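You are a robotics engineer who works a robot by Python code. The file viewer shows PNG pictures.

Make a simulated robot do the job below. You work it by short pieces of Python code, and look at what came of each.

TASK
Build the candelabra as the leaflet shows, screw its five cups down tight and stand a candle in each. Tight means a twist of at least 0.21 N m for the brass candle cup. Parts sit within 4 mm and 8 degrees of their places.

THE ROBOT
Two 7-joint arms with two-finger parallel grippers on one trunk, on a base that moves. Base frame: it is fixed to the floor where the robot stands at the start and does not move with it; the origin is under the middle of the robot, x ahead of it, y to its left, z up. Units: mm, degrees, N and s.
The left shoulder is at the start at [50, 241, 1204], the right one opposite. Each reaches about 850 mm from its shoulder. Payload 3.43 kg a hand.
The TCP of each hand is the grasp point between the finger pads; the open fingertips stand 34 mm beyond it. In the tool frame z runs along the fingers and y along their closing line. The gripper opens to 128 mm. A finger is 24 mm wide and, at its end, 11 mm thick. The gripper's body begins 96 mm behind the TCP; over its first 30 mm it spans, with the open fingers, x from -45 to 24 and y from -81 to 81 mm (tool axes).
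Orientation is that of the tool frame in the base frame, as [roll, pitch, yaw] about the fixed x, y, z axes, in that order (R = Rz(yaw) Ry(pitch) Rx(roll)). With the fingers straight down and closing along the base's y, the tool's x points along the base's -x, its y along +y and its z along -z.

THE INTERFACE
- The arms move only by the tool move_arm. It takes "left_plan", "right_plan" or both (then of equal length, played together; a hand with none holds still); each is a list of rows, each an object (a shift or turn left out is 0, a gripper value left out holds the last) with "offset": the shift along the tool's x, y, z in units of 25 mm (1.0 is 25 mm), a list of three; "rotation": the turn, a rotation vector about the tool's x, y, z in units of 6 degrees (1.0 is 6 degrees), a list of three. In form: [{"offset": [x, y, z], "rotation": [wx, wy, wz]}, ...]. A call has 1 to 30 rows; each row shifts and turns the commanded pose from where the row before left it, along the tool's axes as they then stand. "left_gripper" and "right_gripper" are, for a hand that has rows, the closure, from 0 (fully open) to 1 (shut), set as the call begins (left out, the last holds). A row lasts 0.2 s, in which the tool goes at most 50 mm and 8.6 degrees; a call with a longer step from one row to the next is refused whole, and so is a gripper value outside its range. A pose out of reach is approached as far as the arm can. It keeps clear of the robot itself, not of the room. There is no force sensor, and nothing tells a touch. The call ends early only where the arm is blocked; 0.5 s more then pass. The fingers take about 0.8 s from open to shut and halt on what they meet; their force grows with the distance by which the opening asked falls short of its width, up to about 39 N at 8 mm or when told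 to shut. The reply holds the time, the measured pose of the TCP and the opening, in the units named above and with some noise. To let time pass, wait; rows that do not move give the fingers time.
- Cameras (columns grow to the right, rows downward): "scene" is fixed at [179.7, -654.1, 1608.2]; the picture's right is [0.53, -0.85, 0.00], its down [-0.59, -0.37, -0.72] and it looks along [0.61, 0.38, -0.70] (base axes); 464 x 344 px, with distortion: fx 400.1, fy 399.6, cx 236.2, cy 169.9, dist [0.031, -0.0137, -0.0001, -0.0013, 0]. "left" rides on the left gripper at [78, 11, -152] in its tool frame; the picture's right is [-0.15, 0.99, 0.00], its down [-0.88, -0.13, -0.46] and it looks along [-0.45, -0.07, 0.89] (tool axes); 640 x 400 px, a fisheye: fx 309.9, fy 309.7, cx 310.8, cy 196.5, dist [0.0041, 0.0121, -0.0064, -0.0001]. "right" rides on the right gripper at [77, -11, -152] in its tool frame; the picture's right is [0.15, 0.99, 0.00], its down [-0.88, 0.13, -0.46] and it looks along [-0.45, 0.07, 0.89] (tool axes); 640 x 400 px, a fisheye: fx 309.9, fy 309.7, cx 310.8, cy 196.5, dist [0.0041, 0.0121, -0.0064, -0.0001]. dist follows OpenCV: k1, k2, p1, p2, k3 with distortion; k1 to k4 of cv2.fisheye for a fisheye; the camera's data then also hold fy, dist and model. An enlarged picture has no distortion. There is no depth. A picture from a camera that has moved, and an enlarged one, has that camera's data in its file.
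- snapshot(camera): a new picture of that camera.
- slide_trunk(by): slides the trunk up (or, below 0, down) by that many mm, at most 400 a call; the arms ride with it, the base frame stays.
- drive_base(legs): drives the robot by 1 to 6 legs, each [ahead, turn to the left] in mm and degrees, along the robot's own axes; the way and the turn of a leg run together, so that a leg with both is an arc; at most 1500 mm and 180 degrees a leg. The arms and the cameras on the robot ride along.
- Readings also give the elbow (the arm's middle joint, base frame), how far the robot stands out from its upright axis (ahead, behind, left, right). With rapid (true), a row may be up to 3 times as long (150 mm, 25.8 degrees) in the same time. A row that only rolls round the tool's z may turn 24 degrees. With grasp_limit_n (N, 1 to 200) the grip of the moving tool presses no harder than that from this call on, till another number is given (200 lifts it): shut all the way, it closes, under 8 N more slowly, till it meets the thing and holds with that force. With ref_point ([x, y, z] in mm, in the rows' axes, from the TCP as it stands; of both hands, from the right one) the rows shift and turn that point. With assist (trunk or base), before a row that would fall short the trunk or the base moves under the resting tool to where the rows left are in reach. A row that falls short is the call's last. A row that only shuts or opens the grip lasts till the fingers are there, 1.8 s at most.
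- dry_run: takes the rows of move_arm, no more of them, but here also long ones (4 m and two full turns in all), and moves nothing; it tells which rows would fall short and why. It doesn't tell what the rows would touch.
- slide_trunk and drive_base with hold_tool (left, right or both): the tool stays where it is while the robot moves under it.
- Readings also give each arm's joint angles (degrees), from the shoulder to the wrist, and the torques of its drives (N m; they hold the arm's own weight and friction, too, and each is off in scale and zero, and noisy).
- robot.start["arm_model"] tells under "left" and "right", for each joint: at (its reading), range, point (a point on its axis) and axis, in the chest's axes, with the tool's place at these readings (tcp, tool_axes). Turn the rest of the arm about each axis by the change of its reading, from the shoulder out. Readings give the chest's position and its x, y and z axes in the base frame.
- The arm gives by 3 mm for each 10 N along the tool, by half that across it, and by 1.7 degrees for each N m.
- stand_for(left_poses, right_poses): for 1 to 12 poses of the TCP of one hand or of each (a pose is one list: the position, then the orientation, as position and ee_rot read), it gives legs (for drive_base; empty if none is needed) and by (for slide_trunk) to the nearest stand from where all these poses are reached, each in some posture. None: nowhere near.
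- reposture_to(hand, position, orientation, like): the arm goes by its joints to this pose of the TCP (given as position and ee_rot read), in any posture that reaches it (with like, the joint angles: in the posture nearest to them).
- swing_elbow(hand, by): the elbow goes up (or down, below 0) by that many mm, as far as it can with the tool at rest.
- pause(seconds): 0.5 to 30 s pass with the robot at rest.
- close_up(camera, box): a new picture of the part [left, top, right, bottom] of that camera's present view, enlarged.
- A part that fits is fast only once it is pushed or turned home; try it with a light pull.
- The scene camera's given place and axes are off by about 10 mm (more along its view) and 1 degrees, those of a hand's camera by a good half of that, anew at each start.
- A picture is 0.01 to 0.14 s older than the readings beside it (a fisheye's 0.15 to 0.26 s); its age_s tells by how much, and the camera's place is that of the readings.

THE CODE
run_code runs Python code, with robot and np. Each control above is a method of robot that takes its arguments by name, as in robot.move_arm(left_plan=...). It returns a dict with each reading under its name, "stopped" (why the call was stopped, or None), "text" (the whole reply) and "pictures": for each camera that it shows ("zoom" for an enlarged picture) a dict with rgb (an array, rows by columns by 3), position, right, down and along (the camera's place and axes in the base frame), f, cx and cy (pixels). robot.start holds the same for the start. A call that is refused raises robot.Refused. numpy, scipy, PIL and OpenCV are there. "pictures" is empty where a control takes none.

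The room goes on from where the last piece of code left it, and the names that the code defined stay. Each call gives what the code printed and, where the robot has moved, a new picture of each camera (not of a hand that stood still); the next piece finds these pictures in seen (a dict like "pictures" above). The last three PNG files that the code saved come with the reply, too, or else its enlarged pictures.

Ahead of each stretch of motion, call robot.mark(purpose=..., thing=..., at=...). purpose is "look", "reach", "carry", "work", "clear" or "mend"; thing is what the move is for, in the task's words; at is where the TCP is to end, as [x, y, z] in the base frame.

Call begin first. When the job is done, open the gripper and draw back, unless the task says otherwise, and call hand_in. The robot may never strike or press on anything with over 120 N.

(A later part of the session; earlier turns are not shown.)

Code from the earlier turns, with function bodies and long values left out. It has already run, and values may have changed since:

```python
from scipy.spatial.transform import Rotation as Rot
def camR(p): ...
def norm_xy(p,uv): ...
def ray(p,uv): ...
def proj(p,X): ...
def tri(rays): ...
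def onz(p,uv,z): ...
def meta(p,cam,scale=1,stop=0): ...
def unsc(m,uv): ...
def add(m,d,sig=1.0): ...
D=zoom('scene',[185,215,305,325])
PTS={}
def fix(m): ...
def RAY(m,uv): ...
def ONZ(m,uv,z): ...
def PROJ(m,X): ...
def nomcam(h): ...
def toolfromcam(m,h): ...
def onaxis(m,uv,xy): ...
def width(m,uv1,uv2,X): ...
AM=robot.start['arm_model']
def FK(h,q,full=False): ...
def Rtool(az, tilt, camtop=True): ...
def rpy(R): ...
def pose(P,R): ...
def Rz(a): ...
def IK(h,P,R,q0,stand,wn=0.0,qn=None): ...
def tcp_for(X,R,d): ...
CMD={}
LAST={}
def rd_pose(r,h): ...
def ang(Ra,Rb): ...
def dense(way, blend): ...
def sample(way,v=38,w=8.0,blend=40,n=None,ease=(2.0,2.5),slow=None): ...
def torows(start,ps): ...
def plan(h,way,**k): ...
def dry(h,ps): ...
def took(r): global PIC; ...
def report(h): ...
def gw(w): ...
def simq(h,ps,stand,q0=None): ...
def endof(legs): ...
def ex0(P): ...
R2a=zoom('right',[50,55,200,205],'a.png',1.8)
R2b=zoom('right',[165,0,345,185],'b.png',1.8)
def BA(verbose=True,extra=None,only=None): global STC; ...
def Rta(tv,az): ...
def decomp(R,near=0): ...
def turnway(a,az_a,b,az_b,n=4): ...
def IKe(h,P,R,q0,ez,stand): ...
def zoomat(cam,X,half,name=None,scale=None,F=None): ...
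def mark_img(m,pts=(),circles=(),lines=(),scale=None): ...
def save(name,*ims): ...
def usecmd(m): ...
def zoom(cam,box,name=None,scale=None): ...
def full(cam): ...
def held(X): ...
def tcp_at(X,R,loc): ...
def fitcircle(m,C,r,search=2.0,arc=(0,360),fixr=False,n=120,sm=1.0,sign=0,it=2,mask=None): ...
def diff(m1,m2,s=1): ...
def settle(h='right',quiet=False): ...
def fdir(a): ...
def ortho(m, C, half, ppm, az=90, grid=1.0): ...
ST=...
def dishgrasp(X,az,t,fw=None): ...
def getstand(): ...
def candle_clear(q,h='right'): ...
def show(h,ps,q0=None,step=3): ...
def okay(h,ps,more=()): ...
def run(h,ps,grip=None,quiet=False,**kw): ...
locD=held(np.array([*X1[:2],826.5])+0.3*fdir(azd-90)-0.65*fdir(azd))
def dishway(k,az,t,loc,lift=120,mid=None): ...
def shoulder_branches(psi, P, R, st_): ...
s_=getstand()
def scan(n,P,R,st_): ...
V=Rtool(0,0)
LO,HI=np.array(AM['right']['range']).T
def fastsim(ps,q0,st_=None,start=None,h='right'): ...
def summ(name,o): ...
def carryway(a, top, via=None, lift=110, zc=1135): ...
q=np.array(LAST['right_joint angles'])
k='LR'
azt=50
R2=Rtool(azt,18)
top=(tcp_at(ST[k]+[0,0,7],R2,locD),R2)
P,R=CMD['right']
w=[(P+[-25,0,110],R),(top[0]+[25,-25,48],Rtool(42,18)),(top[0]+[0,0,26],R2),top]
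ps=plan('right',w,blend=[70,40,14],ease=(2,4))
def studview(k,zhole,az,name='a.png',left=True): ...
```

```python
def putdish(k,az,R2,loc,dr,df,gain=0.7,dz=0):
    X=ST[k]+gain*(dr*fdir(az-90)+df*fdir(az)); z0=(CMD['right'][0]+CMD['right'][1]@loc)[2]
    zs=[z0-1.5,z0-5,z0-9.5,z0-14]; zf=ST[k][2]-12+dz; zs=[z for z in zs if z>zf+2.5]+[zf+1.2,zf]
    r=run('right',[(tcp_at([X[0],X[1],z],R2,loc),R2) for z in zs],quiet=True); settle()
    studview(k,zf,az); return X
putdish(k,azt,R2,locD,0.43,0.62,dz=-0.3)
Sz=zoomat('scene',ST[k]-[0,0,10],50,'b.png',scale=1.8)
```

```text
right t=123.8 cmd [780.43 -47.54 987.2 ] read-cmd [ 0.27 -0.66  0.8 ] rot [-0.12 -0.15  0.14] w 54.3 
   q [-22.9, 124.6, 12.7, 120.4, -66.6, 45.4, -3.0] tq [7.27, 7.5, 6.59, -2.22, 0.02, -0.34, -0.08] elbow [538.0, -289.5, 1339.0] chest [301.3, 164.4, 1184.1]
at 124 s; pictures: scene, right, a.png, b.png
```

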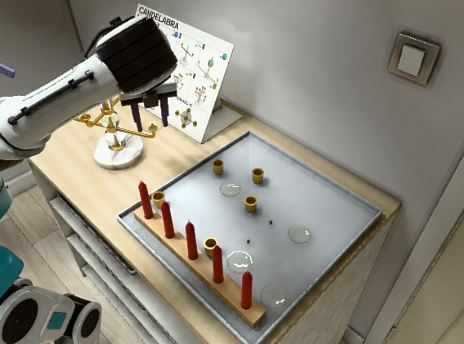

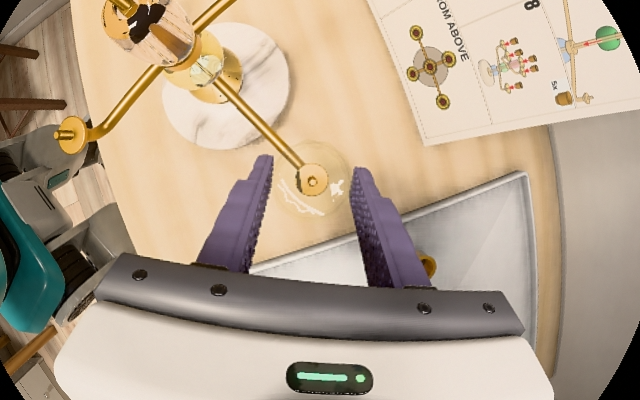

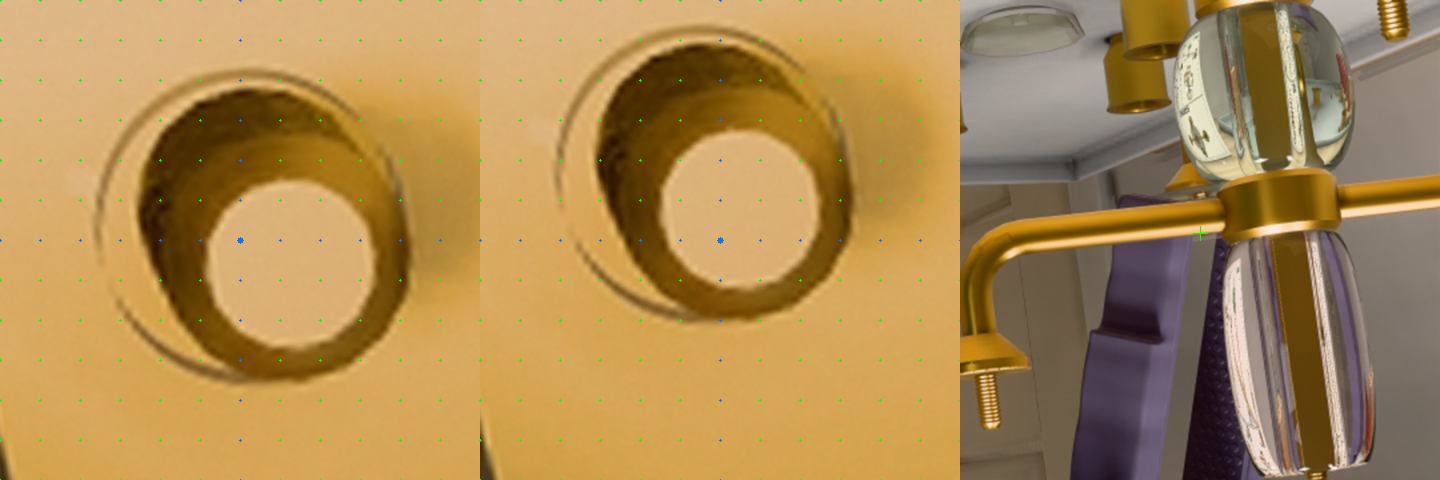

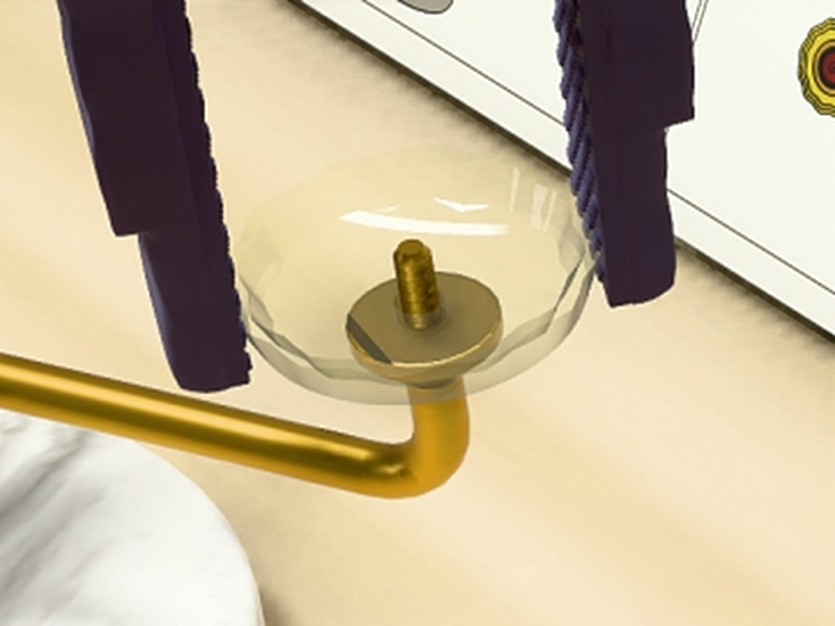

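```python
ST['LR']=ST['LR']+0.45*fdir(azt-90)+0.6*fdir(azt)
P,R=CMD['right']
robot.mark(purpose='clear',thing='glass dish',at=(P+[0,-25,60]).tolist())
r=run('right',[CMD['right']],grip=gw(67),quiet=True)
r=run('right',plan('right',[(P+[0,0,32],R),(P+[0,-30,62],R)],blend=14,v=25),quiet=True)
save('a.png',np.vstack([np.hstack([ortho(R2b,[*PTS['dish2'][:2],834],36,8,0,grid=6),ortho(R2a,[*PTS['dish3'][:2],834],36,8,0,grid=6)]),np.hstack([ortho(D,[*PTS['dish4'][:2],834],36,8,0,grid=6),ortho(D,[*PTS['dish5'][:2],834],36,8,0,grid=6)])]))
Sz=zoomat('scene',ST['LR']-[0,0,10],50,'b.png',scale=1.2); report('right')
```

```text
right t=125.8 cmd [ 780.43  -77.54 1049.2 ] read-cmd [-0.03  1.44 -0.4 ] rot [-0.2  -0.08 -0.06] w 67.5 
   q [-10.7, 120.2, 11.3, 116.8, -60.4, 58.5, -10.1] tq [5.71, 9.4, 7.26, -2.77, 0.13, -0.29, -0.09] elbow [500.4, -312.7, 1335.1] chest [301.3, 164.4, 1184.1]
at 126 s; pictures: scene, right, a.png, b.png
```

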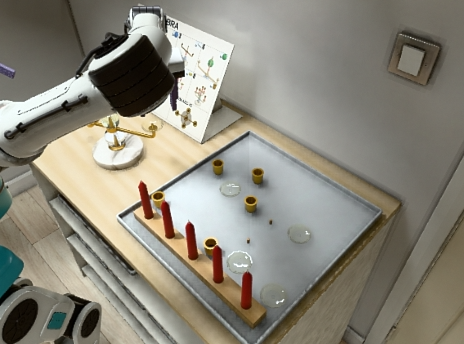

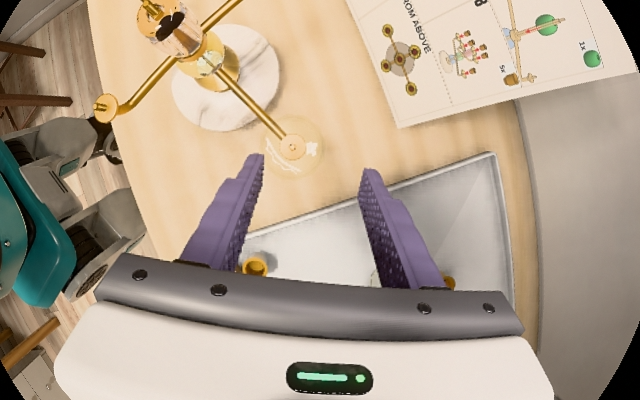

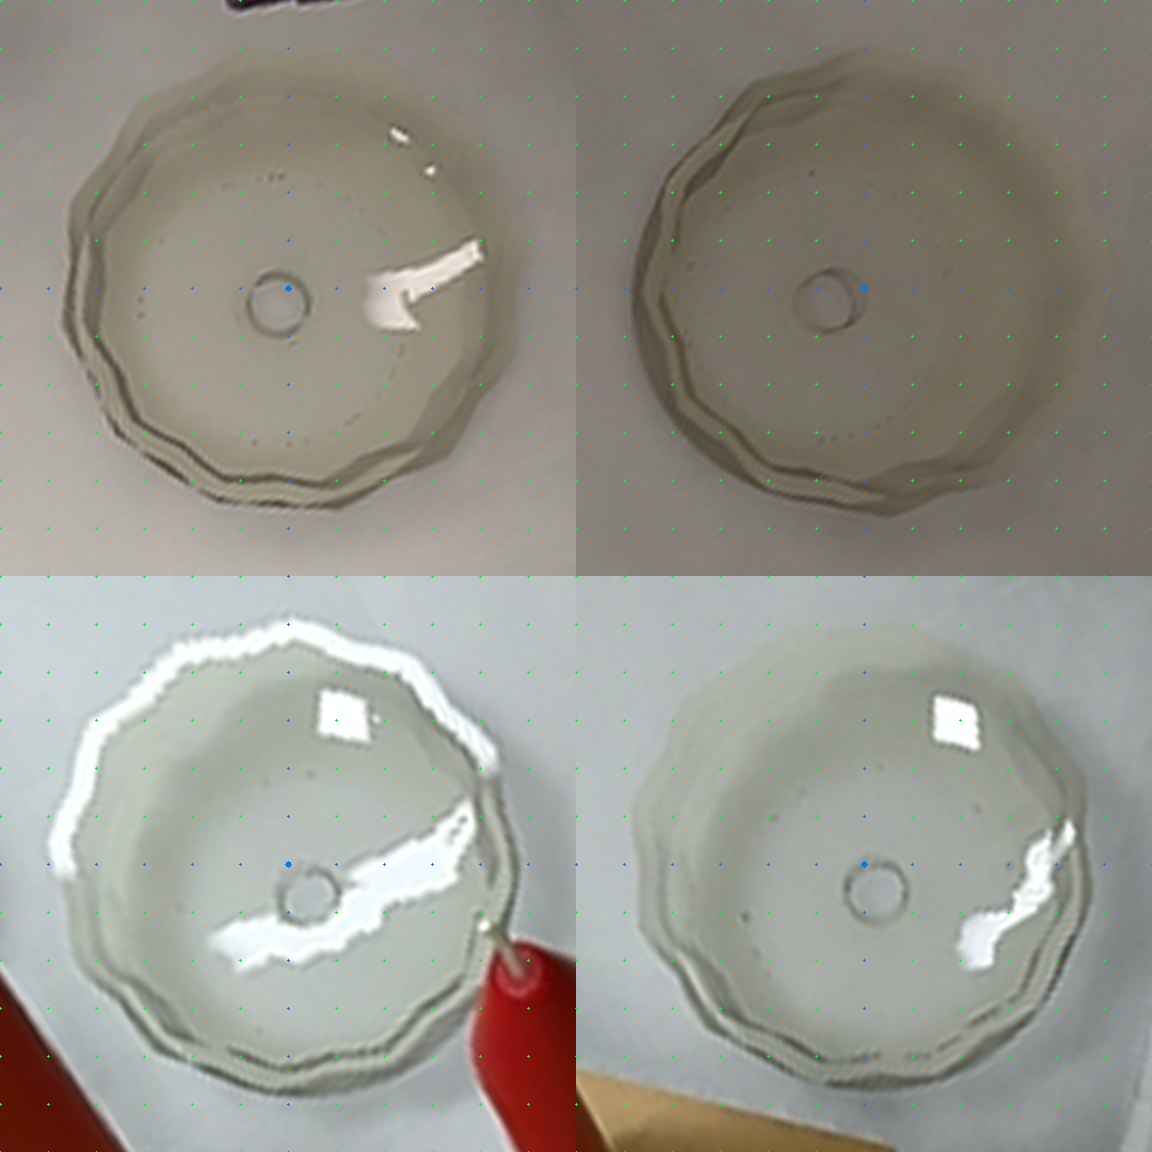

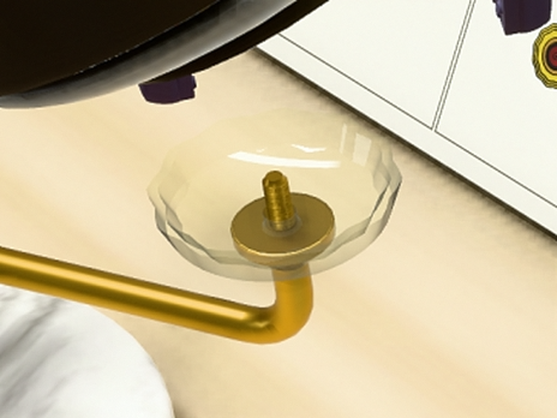

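```python
def qfor(P,R,psi,br='A'):
    for nm,q,el in shoulder_branches(psi,P,R,getstand()):
        if nm==br: return q
FLAT={'dish2':-3.7,'dish3':-11.8,'dish4':-15.7,'dish5':2.9}
for azg in (26.3,56.3):
  g2=dishgrasp(PTS['dish2'],azg,18); pre=(g2[0]+[0,0,60],g2[1])
  for psi in (60,70):
    q0=qfor(*pre,psi); print('az',azg,'psi',psi,np.round(q0))
    q1=summ(' down',fastsim(sample([pre,g2]),q0))
    for aza in (0,30):
        R3=Rtool(aza,18); t3=(tcp_at(ST['LL']+[0,0,8],R3,locD),R3)
        pp=sample(carryway(g2,t3,(815,30),zc=1130),blend=[70,80,55])+[(t3[0]-[0,0,21],R3)]
        q3=summ('  >LL %d'%aza,fastsim(pp,q1))
        g3_=dishgrasp(PTS['dish3'],18.2,18); w=[pp[-1],(np.r_[t3[0][:2],1135],R3),(np.array([800,-100,1130.]),R3),(g3_[0]+[0,0,70],g3_[1]),g3_]
        q4=summ('   >d3',fastsim(sample(w,blend=[60,100,40]),q3))
        R4=Rtool(aza,18); t4=(tcp_at(ST['SF']+[0,0,8],R4,locD),R4)
        q5=summ('    >SF',fastsim(sample(carryway(g3_,t4,(835,-30),zc=1120),blend=[70,80,25])+[(t4[0]-[0,0,21],R4)],q4))
```

```text
az 26.3 psi 60 [ -14.   63.   32.  103. -109.   93.  -15.]
 down        [ -16.   58.   27.  101. -113.   85.  -18.] err 0.2 elz 1030 margin 23 j6 cand 79 rows 4
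  >LL 0      [-63. 146.  70. 124. -92.  69. 100.] err 73.0 elz 1299 margin 1 j2 cand 85 rows 22
   >d3       [-64.  78.  53.  63. -75.  65. -49.] err 70.7 elz 1152 margin 1 j2 cand 144 rows 28
    >SF      [-65. 143.  74. 105. -88.  81.  77.] err 0.3 elz 1289 margin 1 j1 cand 151 rows 24
  >LL 30     [-63. 145.  68. 123. -92.  61.  70.] err 44.8 elz 1297 margin 1 j2 cand 85 rows 22
   >d3       [-62.  78.  51.  63. -76.  65. -48.] err 42.3 elz 1149 margin 1 j2 cand 143 rows 28
    >SF      [-65. 136.  74. 106. -84.  74.  42.] err 0.3 elz 1279 margin 1 j1 cand 150 rows 24
az 26.3 psi 70 [ -25.   69.   35.  103. -103.   85.  -13.]
 down        [ -25.   67.   27.  101. -106.   76.  -15.] err 0.2 elz 1073 margin 31 j6 cand 103 rows 4
  >LL 0      [-65. 146.  72. 124. -93.  70. 100.] err 73.1 elz 1291 margin 1 j1 cand 110 rows 22
   >d3       [-53.  76.  47.  63. -81.  68. -48.] err 70.0 elz 1137 margin 1 j1 cand 138 rows 28
    >SF      [-63. 143.  72. 105. -87.  79.  77.] err 0.3 elz 1297 margin 3 j1 cand 144 rows 24
  >LL 30     [-63. 145.  68. 123. -92.  61.  70.] err 44.9 elz 1298 margin 1 j2 cand 110 rows 22
   >d3       [-65.  78.  53.  63. -75.  64. -49.] err 42.4 elz 1153 margin 1 j1 cand 145 rows 28
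    >SF      [-64. 136.  74. 106. -84.  73.  42.] err 0.3 elz 1281 margin 1 j1 cand 151 rows 24
az 56.3 psi 60 [  -6.   65.   25.   93. -101.   97.  -50.]
 down        [  -7.   61.   21.   90. -105.   90.  -53.] err 0.2 elz 1038 margin 19 j6 cand 81 rows 4
  >LL 0      [  82.   18.  -77.  112. -111.  106.  100.] err 0.3 elz 1146 margin 1 j6 cand 87 rows 22
   >d3       [  76.   98. -101.   63.  -61.   57.  -52.] err 0.3 elz 1186 margin 1 j6 cand 158 rows 28
    >SF      [  89.   37.  -72.  105. -105.  103.   75.] err 0.2 elz 1183 margin 6 j6 cand 165 rows 24
  >LL 30     [  72.   23.  -66.  116. -116.  105.   65.] err 0.2 elz 1100 margin 1 j6 cand 87 rows 22
   >d3       [ 59.  98. -88.  63. -56.  55. -53.] err 0.3 elz 1197 margin 1 j6 cand 161 rows 28
    >SF      [  77.   39.  -57.  106. -106.  103.   40.] err 0.3 elz 1138 margin 4 j6 cand 169 rows 24
az 56.3 psi 70 [-14.  72.  25.  93. -94.  89. -49.]
 down        [-13.  68.  18.  90. -97.  82. -52.] err 0.2 elz 1074 margin 26 j6 cand 105 rows 4
  >LL 0      [-59. 146.  66. 125. -91.  66. 100.] err 79.3 elz 1314 margin 1 j2 cand 112 rows 22
   >d3       [-63.  78.  52.  63. -76.  65. -48.] err 76.6 elz 1150 margin 1 j2 cand 144 rows 28
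    >SF      [-65. 143.  75. 105. -88.  81.  77.] err 0.3 elz 1288 margin 1 j1 cand 150 rows 24
  >LL 30     [-65. 146.  70. 123. -93.  63.  70.] err 41.0 elz 1290 margin 1 j1 cand 112 rows 22
   >d3       [-65.  78.  53.  63. -75.  64. -49.] err 38.7 elz 1153 margin 1 j1 cand 145 rows 28
    >SF      [-64. 136.  74. 106. -84.  73.  42.] err 0.3 elz 1281 margin 1 j1 cand 151 rows 24
at 126 s; pictures: none, as the robot has not moved
```

```python
import itertools,time
def brief(o):
    Q=np.array([x[0] for x in o]); return max(x[1] for x in o),min(candle_clear(x[0]) for x in o[::2]),o[-1][0]
t0=time.time()
for azg,tl,psi in ((56.3,18,68),(86.3,18,65),(86.3,18,72),(86.3,18,80),(116.3,18,70),(116.3,18,80)):
    g2=dishgrasp(PTS['dish2'],azg,tl); pre=(g2[0]+[0,0,60],g2[1]); q0=qfor(*pre,psi)
    if q0 is None: print('none');continue
    o=fastsim(sample([pre,g2]),q0); q1=o[-1][0]; c0=candle_clear(q1)
    for via1 in (None,(865,-150,1010)):
        R3=Rtool(30,18); t3=(tcp_at(ST['LL']+[0,0,8],R3,locD),R3)
        w=[g2,(g2[0]+[15,0,95],g2[1])]
        if via1: w.append((np.array(via1,float),Rtool(azg*0.75+30*0.25,18)))
        w+=[(np.array([840,20,1125.]),Rtool(azg*0.3+30*0.7,18)),(np.r_[t3[0][:2],1095],R3),t3]
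        e,c,qe=brief(fastsim(sample(w,blend=60)+[(t3[0]-[0,0,21],R3)],q1))
        print(azg,psi,via1,np.round(q1),'cand',int(c0),int(c),'err %.1f'%e,np.round(qe))
print(time.time()-t0)
```

```text
56.3 68 None [-12.  67.  19.  90. -99.  84. -52.] cand 100 107 err 0.2 [  72.   23.  -66.  116. -116.  105.   65.]
56.3 68 (865, -150, 1010) [-12.  67.  19.  90. -99.  84. -52.] cand 100 107 err 0.3 [  72.   23.  -66.  116. -116.  105.   65.]
86.3 65 None [  8.  66.   3.  78. -98.  95. -85.] cand 94 100 err 0.3 [  72.   23.  -66.  116. -116.  105.   65.]
86.3 65 (865, -150, 1010) [  8.  66.   3.  78. -98.  95. -85.] cand 94 100 err 0.3 [  72.   23.  -66.  116. -116.  105.   65.]
86.3 72 None [  8.  70.  -2.  78. -92.  90. -85.] cand 110 116 err 0.2 [  72.   22.  -66.  116. -116.  105.   65.]
86.3 72 (865, -150, 1010) [  8.  70.  -2.  78. -92.  90. -85.] cand 110 112 err 0.3 [  72.   23.  -66.  116. -116.  105.   65.]
86.3 80 None [  9.  75. -10.  78. -86.  85. -85.] cand 128 129 err 0.2 [  72.   23.  -66.  116. -116.  105.   65.]
86.3 80 (865, -150, 1010) [  9.  75. -10.  78. -86.  85. -85.] cand 128 119 err 0.3 [  72.   23.  -66.  116. -116.  105.   65.]
116.3 70 None [  31.   69.  -25.   68.  -93.   98. -115.] cand 114 118 err 0.2 [  72.   22.  -66.  116. -116.  106.   65.]
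116.3 70 (865, -150, 1010) [  31.   69.  -25.   68.  -93.   98. -115.] cand 114 118 err 0.3 [  72.   22.  -66.  116. -116.  106.   65.]
116.3 80 None [  42.   74.  -45.   68.  -84.   92. -115.] cand 139 143 err 0.2 [  72.   23.  -66.  116. -116.  105.   65.]
116.3 80 (865, -150, 1010) [  42.   74.  -45.   68.  -84.   92. -115.] cand 139 144 err 0.3 [  72.   22.  -66.  116. -116.  106.   65.]
0.6286623477935791
at 126 s; pictures: none, as the robot has not moved
```

```python
def jointpath(q0,q1,n=8):
    s=getstand(); out=[]
    for a in np.linspace(0,1,n):
        q=np.array(q0)+(np.array(q1)-q0)*a; P,R=FK('right',q); R=Rz(s[2])@R; P=Rz(s[2])@P+[s[0],s[1],s[3]]
        print('  ',np.round(P+R[:,2]*34),'tilt',int(np.degrees(np.arccos(-R[2,2]))),'cand',int(candle_clear(q))); out.append(P+R[:,2]*34)
    return np.array(out)
def repost(P,R,q):
    r=robot.reposture_to(hand='right',position=[float(x) for x in P],orientation=rpy(R),like=[float(x) for x in q]); CMD['right']=(np.array(P,float),R); took(r)
    if r['stopped']: raise RuntimeError(r['text'])
azd=86.3; X2=np.array([*PTS['dish2'][:2],834])+[1.0,-0.8,0]; Pd,Rd=dishgrasp(X2,azd,18); pre=Pd+[0,0,62]
q1=qfor(pre,Rd,78); W=jointpath(LAST['right_joint angles'],q1)
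if W[:,2].min()>880:
    robot.mark(purpose='reach',thing='glass dish',at=Pd.tolist())
    repost(pre,Rd,q1); settle()
    Dz=zoomat('right',X2,42,scale=1); save('a.png',ortho(Dz,X2,36,10,azd,grid=4))
```

```text
[ 788.  -69. 1018.] tilt 18 cand 305
   [ 808. -112. 1021.] tilt 18 cand 303
   [ 821. -154. 1016.] tilt 19 cand 296
   [ 826. -192. 1004.] tilt 18 cand 277
   [ 825. -225.  983.] tilt 17 cand 250
   [ 820. -249.  956.] tilt 17 cand 221
   [ 810. -265.  925.] tilt 16 cand 189
   [ 797. -271.  891.] tilt 17 cand 159
right t=128.4 cmd [ 796.67 -281.36  923.34] read-cmd [ 0.93  1.06 -0.44] rot [-0.09  0.1  -0.27] w 67.5 
   q [13.3, 80.1, -8.0, 80.4, -82.6, 91.3, -81.7] tq [5.97, 14.2, 7.86, 1.26, 0.4, -0.02, -0.05] elbow [494.9, -355.6, 1134.5] chest [302.0, 164.4, 1181.3]
at 128 s; pictures: scene, right, a.png
```

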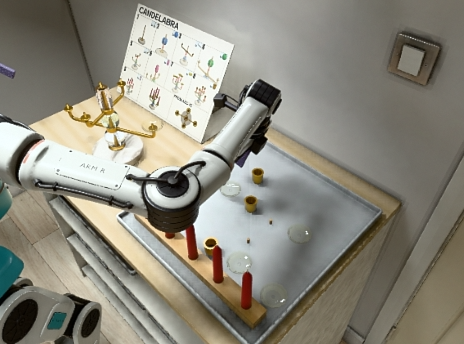

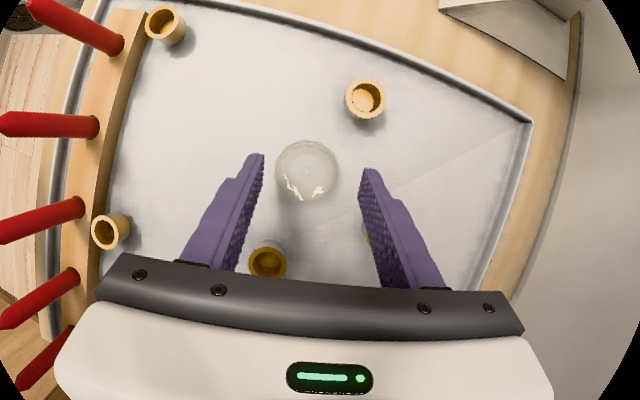

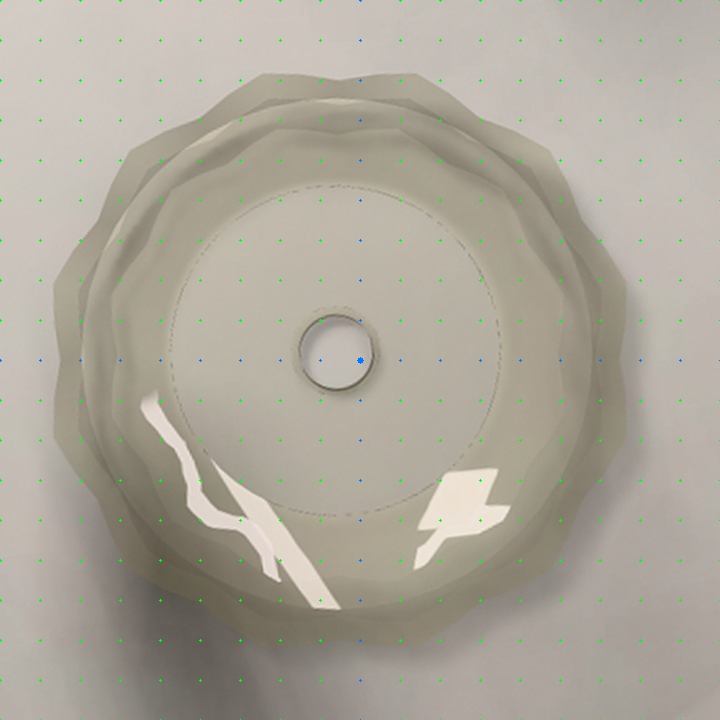

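```python
def takedish(X,az,t,fw=None):
    Pd,Rd=dishgrasp(X,az,t,fw); ps=plan('right',[(Pd+[0,0,26],Rd),(Pd,Rd)],v=16,blend=10)
    assert okay('right',ps)
    run('right',ps,quiet=True); assert abs(LAST['right_position'][2]-Pd[2])<3,LAST['right_position']
    run('right',[CMD['right']],grip=1,grasp_limit_n=14,quiet=True); settle()
    Dz=zoomat('right',X,40,scale=1); Dh=zoomat('right',[*X[:2],826.5],9,scale=1)
    save('a.png',ortho(Dz,X,36,6.66,az,grid=4),ortho(Dh,[*X[:2],826.5],6,40,az)); return Dh
X2=X2-1.8*fdir(azd-90)+0.1*fdir(azd)
Dh=takedish(X2,azd,18)
```

```text
right t=132.5 cmd [ 794.88 -281.15  861.34] read-cmd [-0.88  0.35  0.16] rot [-0.09  0.1  -0.27] w 54.4 
   q [8.2, 75.6, -8.6, 78.4, -86.0, 85.2, -84.7] tq [5.78, 13.92, 7.58, 1.41, 0.4, 0.03, -0.09] elbow [491.8, -351.7, 1105.5] chest [301.8, 165.5, 1184.4]
at 133 s; pictures: scene, right, a.png
```

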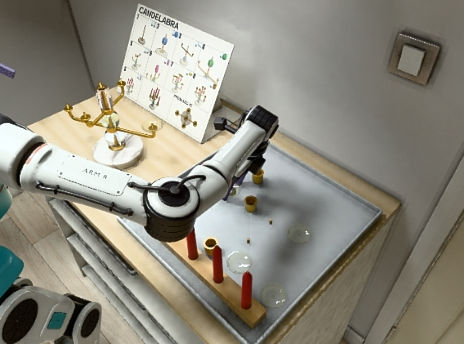

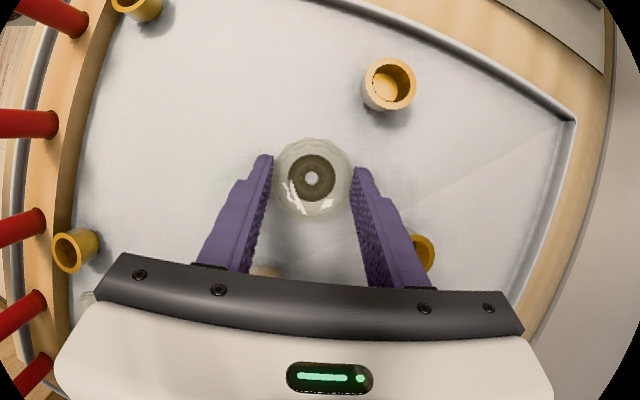

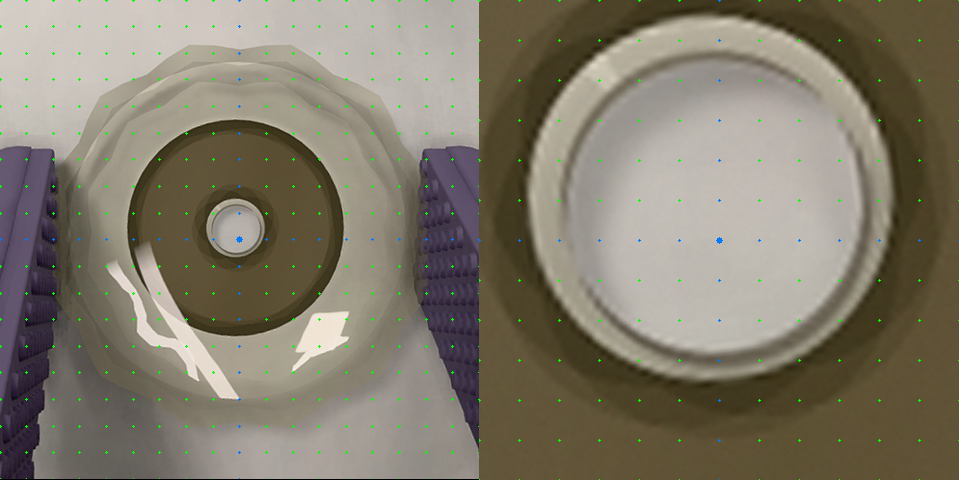

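```python
TOPS={k:0 for k in ST}
def cab_clear(q):
    s=getstand(); P,R,pts,ax=FK('right',q,True); pts=pts@Rz(s[2]).T+[s[0],s[1],s[3]]
    seg=np.vstack([np.linspace(pts[1],pts[3],10),np.linspace(pts[3],pts[5],14)])
    return min(np.min(np.linalg.norm(seg-(ST[k]+[0,0,TOPS[k]*f]),axis=1)) for k in ST for f in (0.5,1))
def check(ps,more=(),name=''):
    o=fastsim(list(ps)+list(more),LAST['right_joint angles']); summ(name,o); print('   candelabra clearance',int(min(cab_clear(x[0]) for x in o)))
    return okay('right',ps,more)
locD=held(np.array([*X2[:2],826.5])+0.78*fdir(azd)); print(locD)
k='LL'; azt=30; R2=Rtool(azt,18); top=(tcp_at(ST[k]+[0,0,7],R2,locD),R2); P,R=CMD['right']
w=[(P+[15,0,95],R),(np.array([825,10,1135.]),Rtool(47,18)),(np.r_[top[0][:2]+[6,-8],1118],R2),top]
ps=plan('right',w,blend=[60,80,70],ease=(2,4))
for P_,R_t in ps[::2]: print(np.round(P_+R_t@locD))
if check(ps,[(top[0]-[0,0,20],R2)]):
    robot.mark(purpose='carry',thing='glass dish',at=(top[0]-[0,0,19]).tolist())
    r=run('right',ps,quiet=True); settle(); studview(k,ST[k][2]+7,azt)
```

```text
[-2.33 -0.   35.88]
[ 797. -272.  838.]
[ 807. -267.  902.]
[ 814. -220.  954.]
[ 819. -159.  991.]
[ 823.  -99. 1028.]
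[ 827.  -38. 1066.]
[ 819.   27. 1090.]
[ 794.   93. 1093.]
[ 763.  156. 1087.]
[ 739.  206. 1048.]
[735. 212. 992.]
[734. 214. 971.]
             [  73.   23.  -68.  117. -115.  104.   66.] err 0.2 elz 1108 margin 1 j6 cand 131 rows 24
   candelabra clearance 136
right t=138.1 cmd [ 725.88  209.14 1006.24] read-cmd [-0.18 -0.84 -0.04] rot [0.15 0.32 0.09] w 54.4 
   q [88.9, 26.8, -80.1, 116.7, -103.6, 92.7, 69.9] tq [11.23, 1.26, 7.92, -0.19, -0.36, -0.08, -0.07] elbow [703.6, -122.7, 1184.2] chest [300.8, 165.8, 1185.1]
at 138 s; pictures: scene, right, a.png
```

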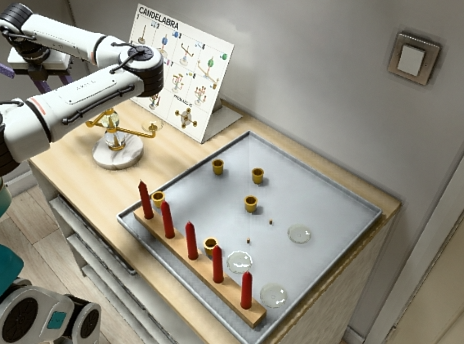

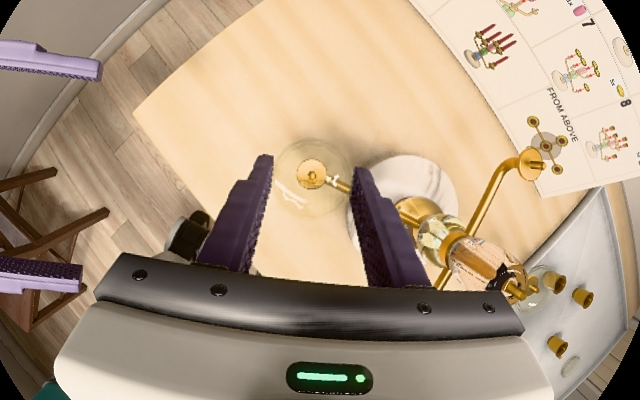

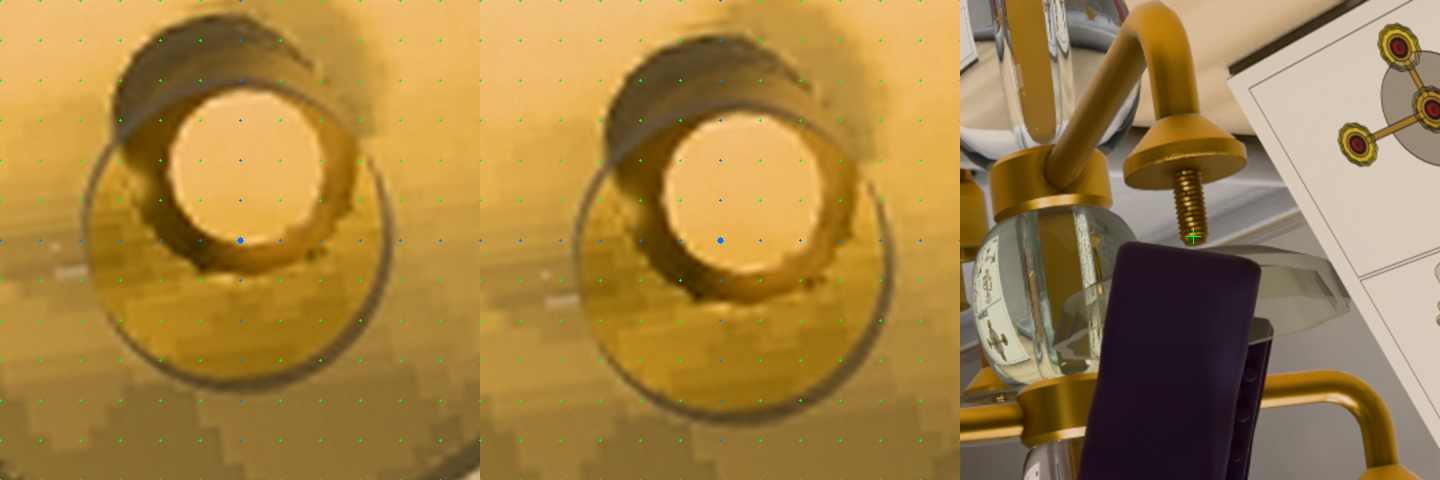

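```python
X=putdish(k,azt,R2,locD,0.62,1.1,gain=0.9,dz=-0.3)
```

```text
right t=140.0 cmd [727.02 209.15 986.94] read-cmd [-0.02  0.15 -0.44] rot [0.16 0.1  0.06] w 54.4 
   q [86.9, 27.0, -81.8, 116.7, -106.3, 91.1, 69.9] tq [10.68, 1.46, 7.27, 0.16, -0.21, 0.01, -0.06] elbow [703.5, -124.8, 1173.9] chest [300.7, 165.9, 1185.2]
at 140 s; pictures: scene, right, a.png
```

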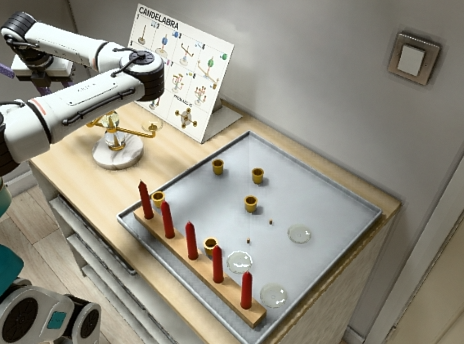

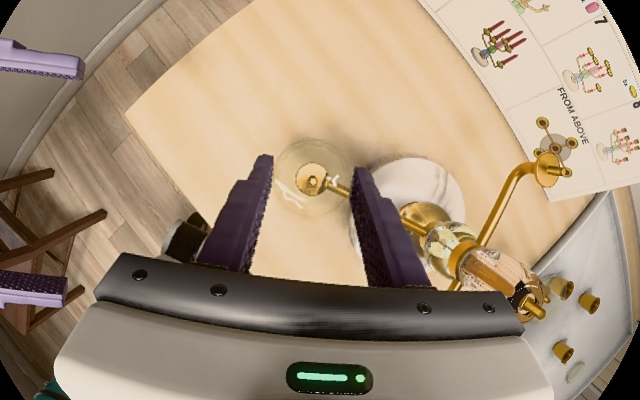

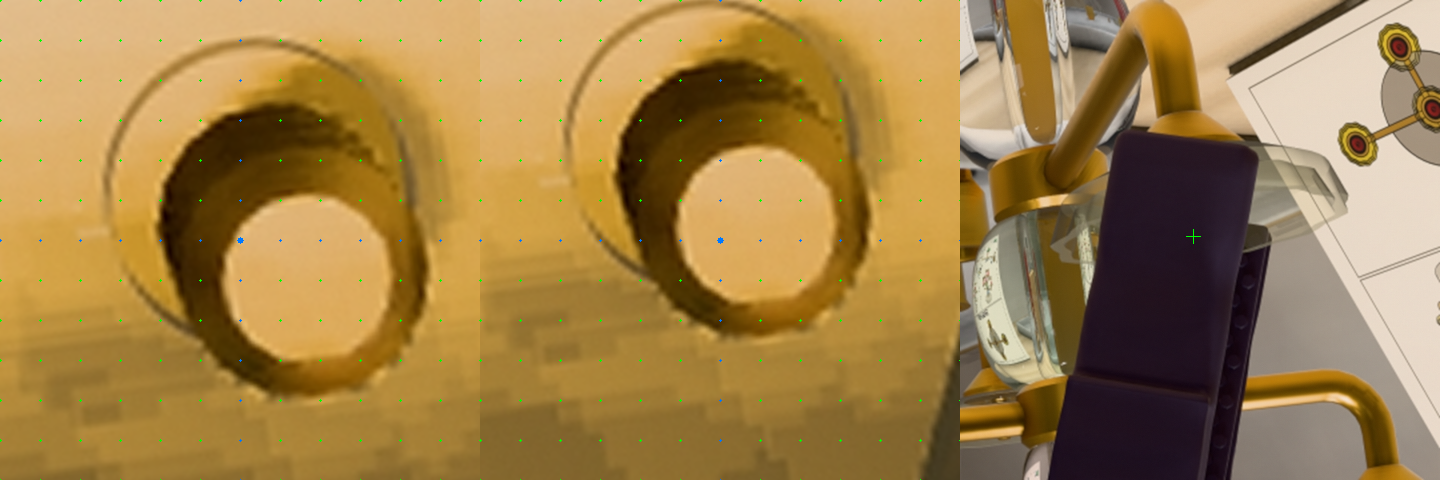

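```python
ST['LL']=ST['LL']+0.75*fdir(azt-90)+0.8*fdir(azt)
P,R=CMD['right']
azd=18.2; X3=np.array([*PTS['dish3'][:2],834])+[0.6,-1.5,0]; Pd,Rd=dishgrasp(X3,azd,18); pre=Pd+[0,0,62]
ps=plan('right',[(np.r_[P[:2],1125],R),(np.array([790,-40,1120.]),R),(pre,Rd)],blend=[60,150],v=42)
for P_,R_t in ps[::2]: print(np.round(P_+R_t[:,2]*34))
if check(ps,[(Pd+[0,0,30],Rd),(Pd,Rd)]):
    robot.mark(purpose='clear',thing='glass dish',at=[P[0],P[1],1100])
    r=run('right',[CMD['right']],grip=gw(68),quiet=True)
    robot.mark(purpose='reach',thing='glass dish',at=Pd.tolist())
    r=run('right',ps,quiet=True); settle()
    Dz=zoomat('right',X3,42,scale=1); save('a.png',ortho(Dz,X3,36,10,azd,grid=4))
    Lz=zoomat('left',ST['LL']-[0,0,10],40,'b.png',scale=0.9)
```

```text
[736. 214. 968.]
[ 736.  214. 1042.]
[ 750.  161. 1091.]
[ 770.   82. 1090.]
[ 784.    1. 1081.]
[ 790.  -78. 1063.]
[ 788. -156. 1035.]
[ 782. -231. 1003.]
[ 775. -306.  971.]
[ 768. -382.  938.]
[ 762. -456.  906.]
[ 759. -491.  891.]
             [  76.   98. -101.   61.  -61.   58.  -53.] err 0.2 elz 1186 margin 12 j6 cand 159 rows 25
   candelabra clearance 168
right t=146.2 cmd [ 748.76 -493.85  923.34] read-cmd [ 0.54  0.65 -1.54] rot [-0.18 -0.06  0.24] w 68.0 
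   q [78.6, 101.5, -89.2, 64.8, -70.2, 68.9, -47.3] tq [1.95, 4.67, 7.54, -0.38, 0.25, -0.22, -0.04] elbow [417.1, -369.5, 1188.7] chest [300.9, 165.9, 1179.6]
at 146 s; pictures: scene, right, a.png, b.png
```

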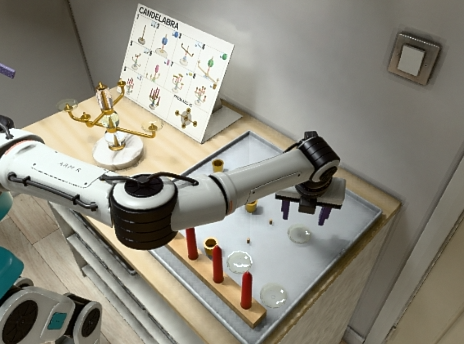

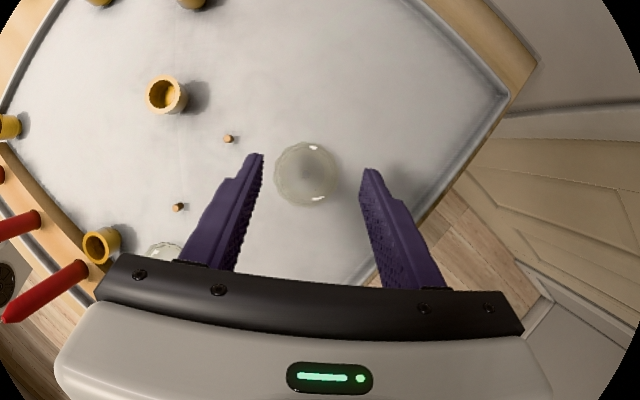

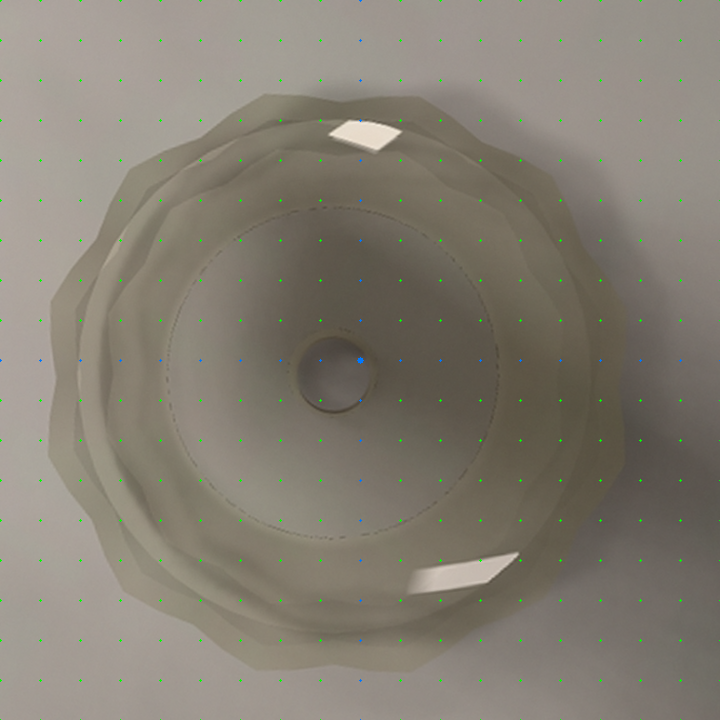

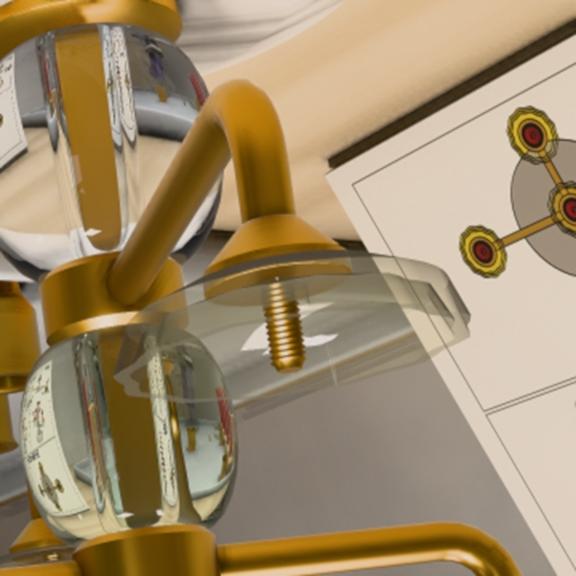

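```python
X3=X3-2.2*fdir(azd-90)-2.0*fdir(azd)
Dh=takedish(X3,azd,18)
S5=zoomat('scene',[*PTS['dish5'][:2],830],75,scale=1)
save('b.png',ortho(S5,[*PTS['dish5'][:2],823.5],70,5,-13.7,grid=10),ortho(S5,[*PTS['dish5'][:2],846],70,5,-13.7,grid=10))
```

```text
right t=150.2 cmd [ 746.18 -492.38  861.34] read-cmd [ 0.42 -0.62  0.96] rot [-0.09 -0.03  0.17] w 54.2 
   q [74.9, 99.0, -98.8, 63.1, -61.7, 58.2, -51.8] tq [2.21, 5.04, 7.01, -1.31, 0.26, -0.17, -0.09] elbow [434.9, -368.3, 1182.5] chest [300.9, 165.9, 1179.6]
at 150 s; pictures: scene, right, a.png, b.png
```

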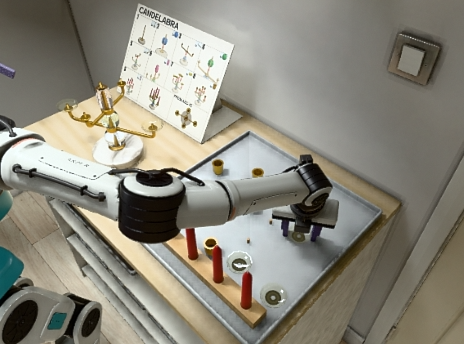

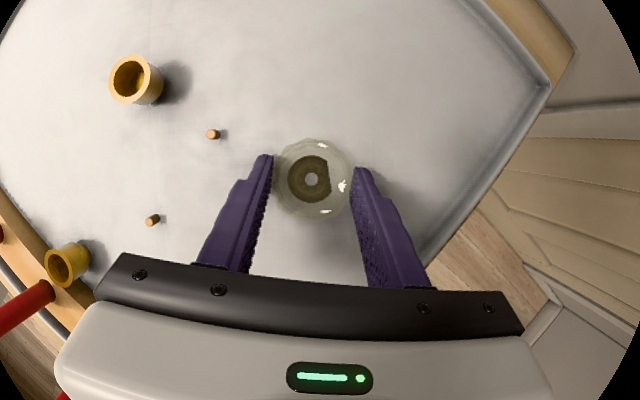

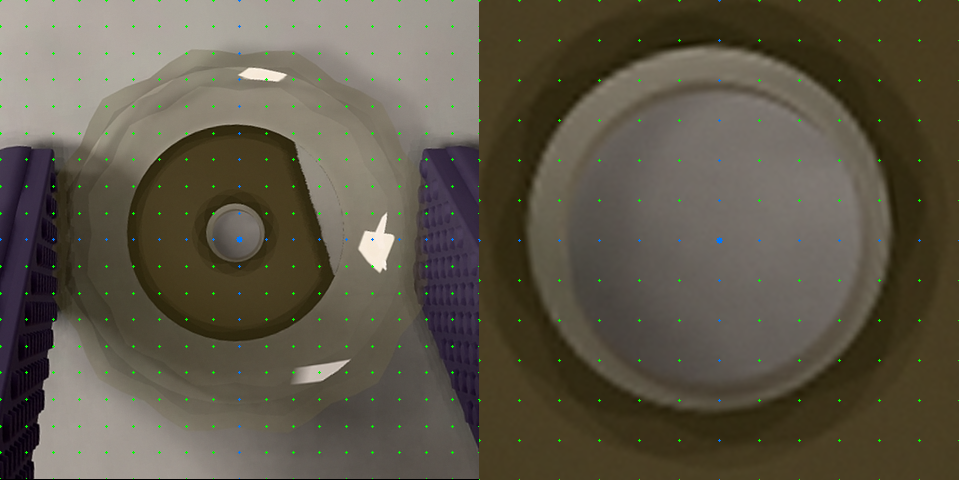

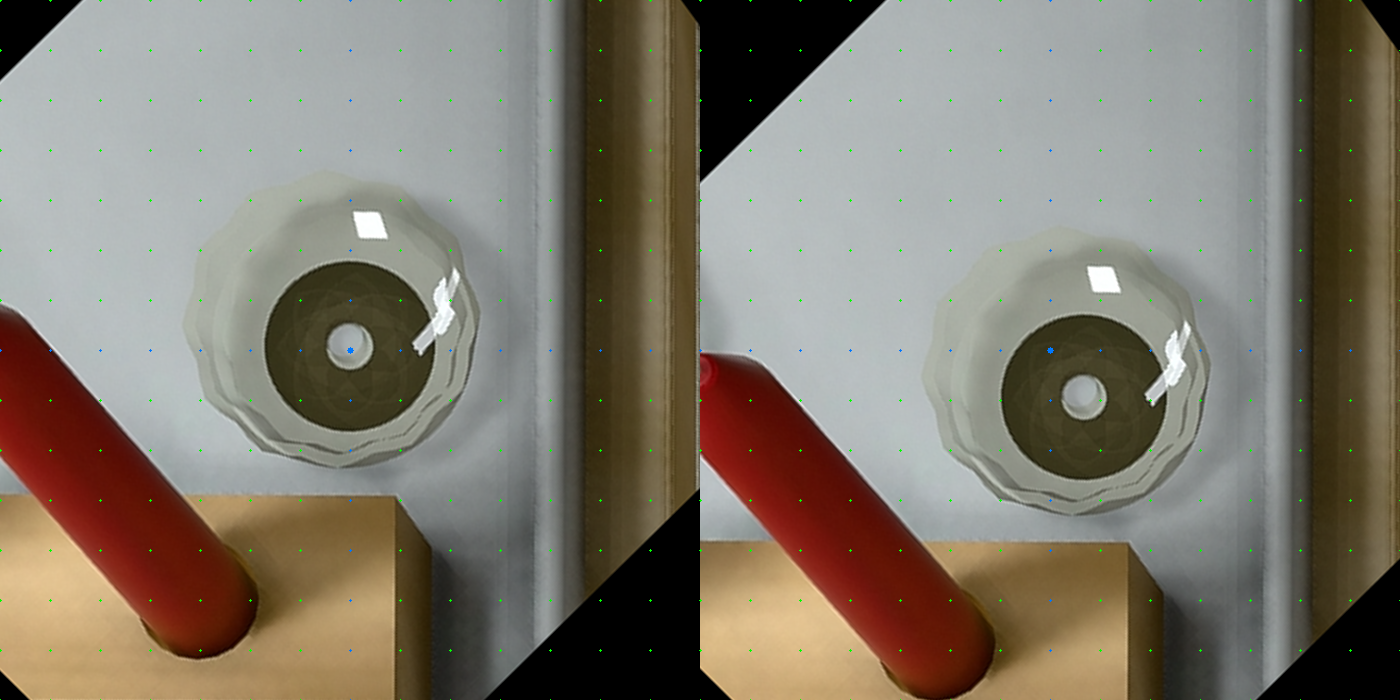

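```python
locD=held(np.array([*X3[:2],826.5])); print(locD)
k='SF'; azt=11.3; R2=Rtool(azt,18); top=(tcp_at(ST[k]+[0,0,7],R2,locD),R2); P,R=CMD['right']
w=[(P+[10,10,110],R),(top[0]+[-5,-90,45],R2),(top[0]+[0,0,32],R2),top]
ps=plan('right',w,blend=[80,60,16],ease=(2,4),v=40)
for P_,R_t in ps[::2]: print(np.round(P_+R_t@locD))
if check(ps,[(top[0]-[0,0,20],R2)]):
    robot.mark(purpose='carry',thing='glass dish',at=(top[0]-[0,0,19]).tolist())
    r=run('right',ps,quiet=True); settle(); studview(k,ST[k][2]+7,azt)
```

```text
[-3.07  0.   35.64]
[ 755. -489.  839.]
[ 762. -478.  906.]
[ 772. -422.  952.]
[ 783. -350.  973.]
[ 793. -278.  994.]
[ 803. -206. 1014.]
[ 814. -134. 1035.]
[ 824.  -62. 1055.]
[ 833.   11. 1071.]
[ 838.   82. 1067.]
[ 840.  102. 1038.]
             [  88.   40.  -71.  106. -103.  100.   63.] err 0.1 elz 1177 margin 9 j6 cand 164 rows 23
   candelabra clearance 199
right t=155.5 cmd [ 831.57  100.28 1066.54] read-cmd [ 0.73 -0.28  2.06] rot [ 0.02 -0.1  -0.  ] w 54.2 
   q [94.1, 39.8, -74.7, 104.2, -98.9, 98.7, 62.7] tq [11.96, 0.46, 7.93, -0.44, -0.32, -0.12, -0.09] elbow [678.0, -190.6, 1204.2] chest [302.3, 164.6, 1181.0]
at 156 s; pictures: scene, right, a.png
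```

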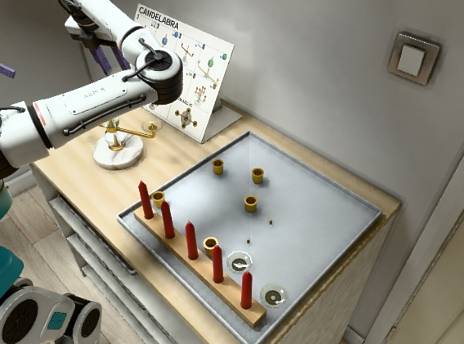

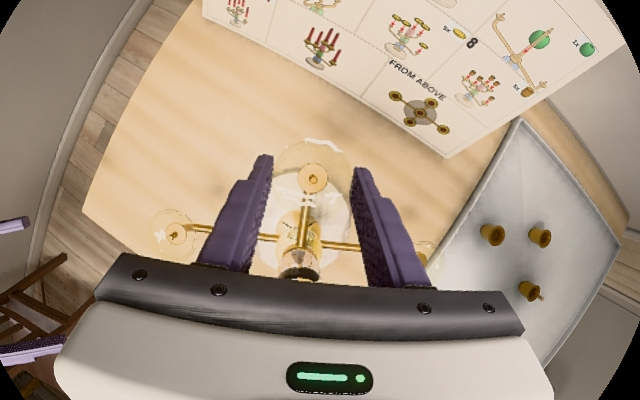

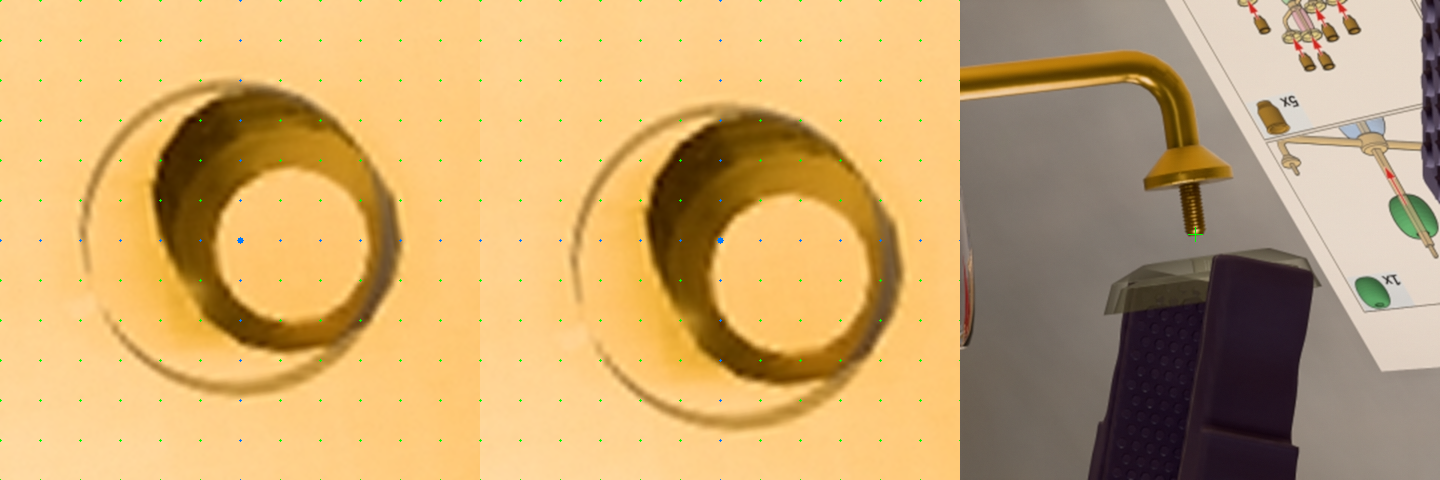

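```python
X=putdish(k,azt,R2,locD,1.82,-0.92,gain=0.88,dz=-0.7)
```

```text
right t=157.6 cmd [ 831.09   98.55 1046.84] read-cmd [ 0.01 -0.75  1.56] rot [ 0.11 -0.08  0.03] w 54.2 
   q [91.9, 40.8, -75.7, 106.0, -100.8, 96.7, 63.3] tq [11.16, 0.48, 7.4, -0.09, -0.14, -0.03, -0.09] elbow [677.8, -195.5, 1191.7] chest [302.2, 164.7, 1181.0]
at 158 s; pictures: scene, right, a.png
```

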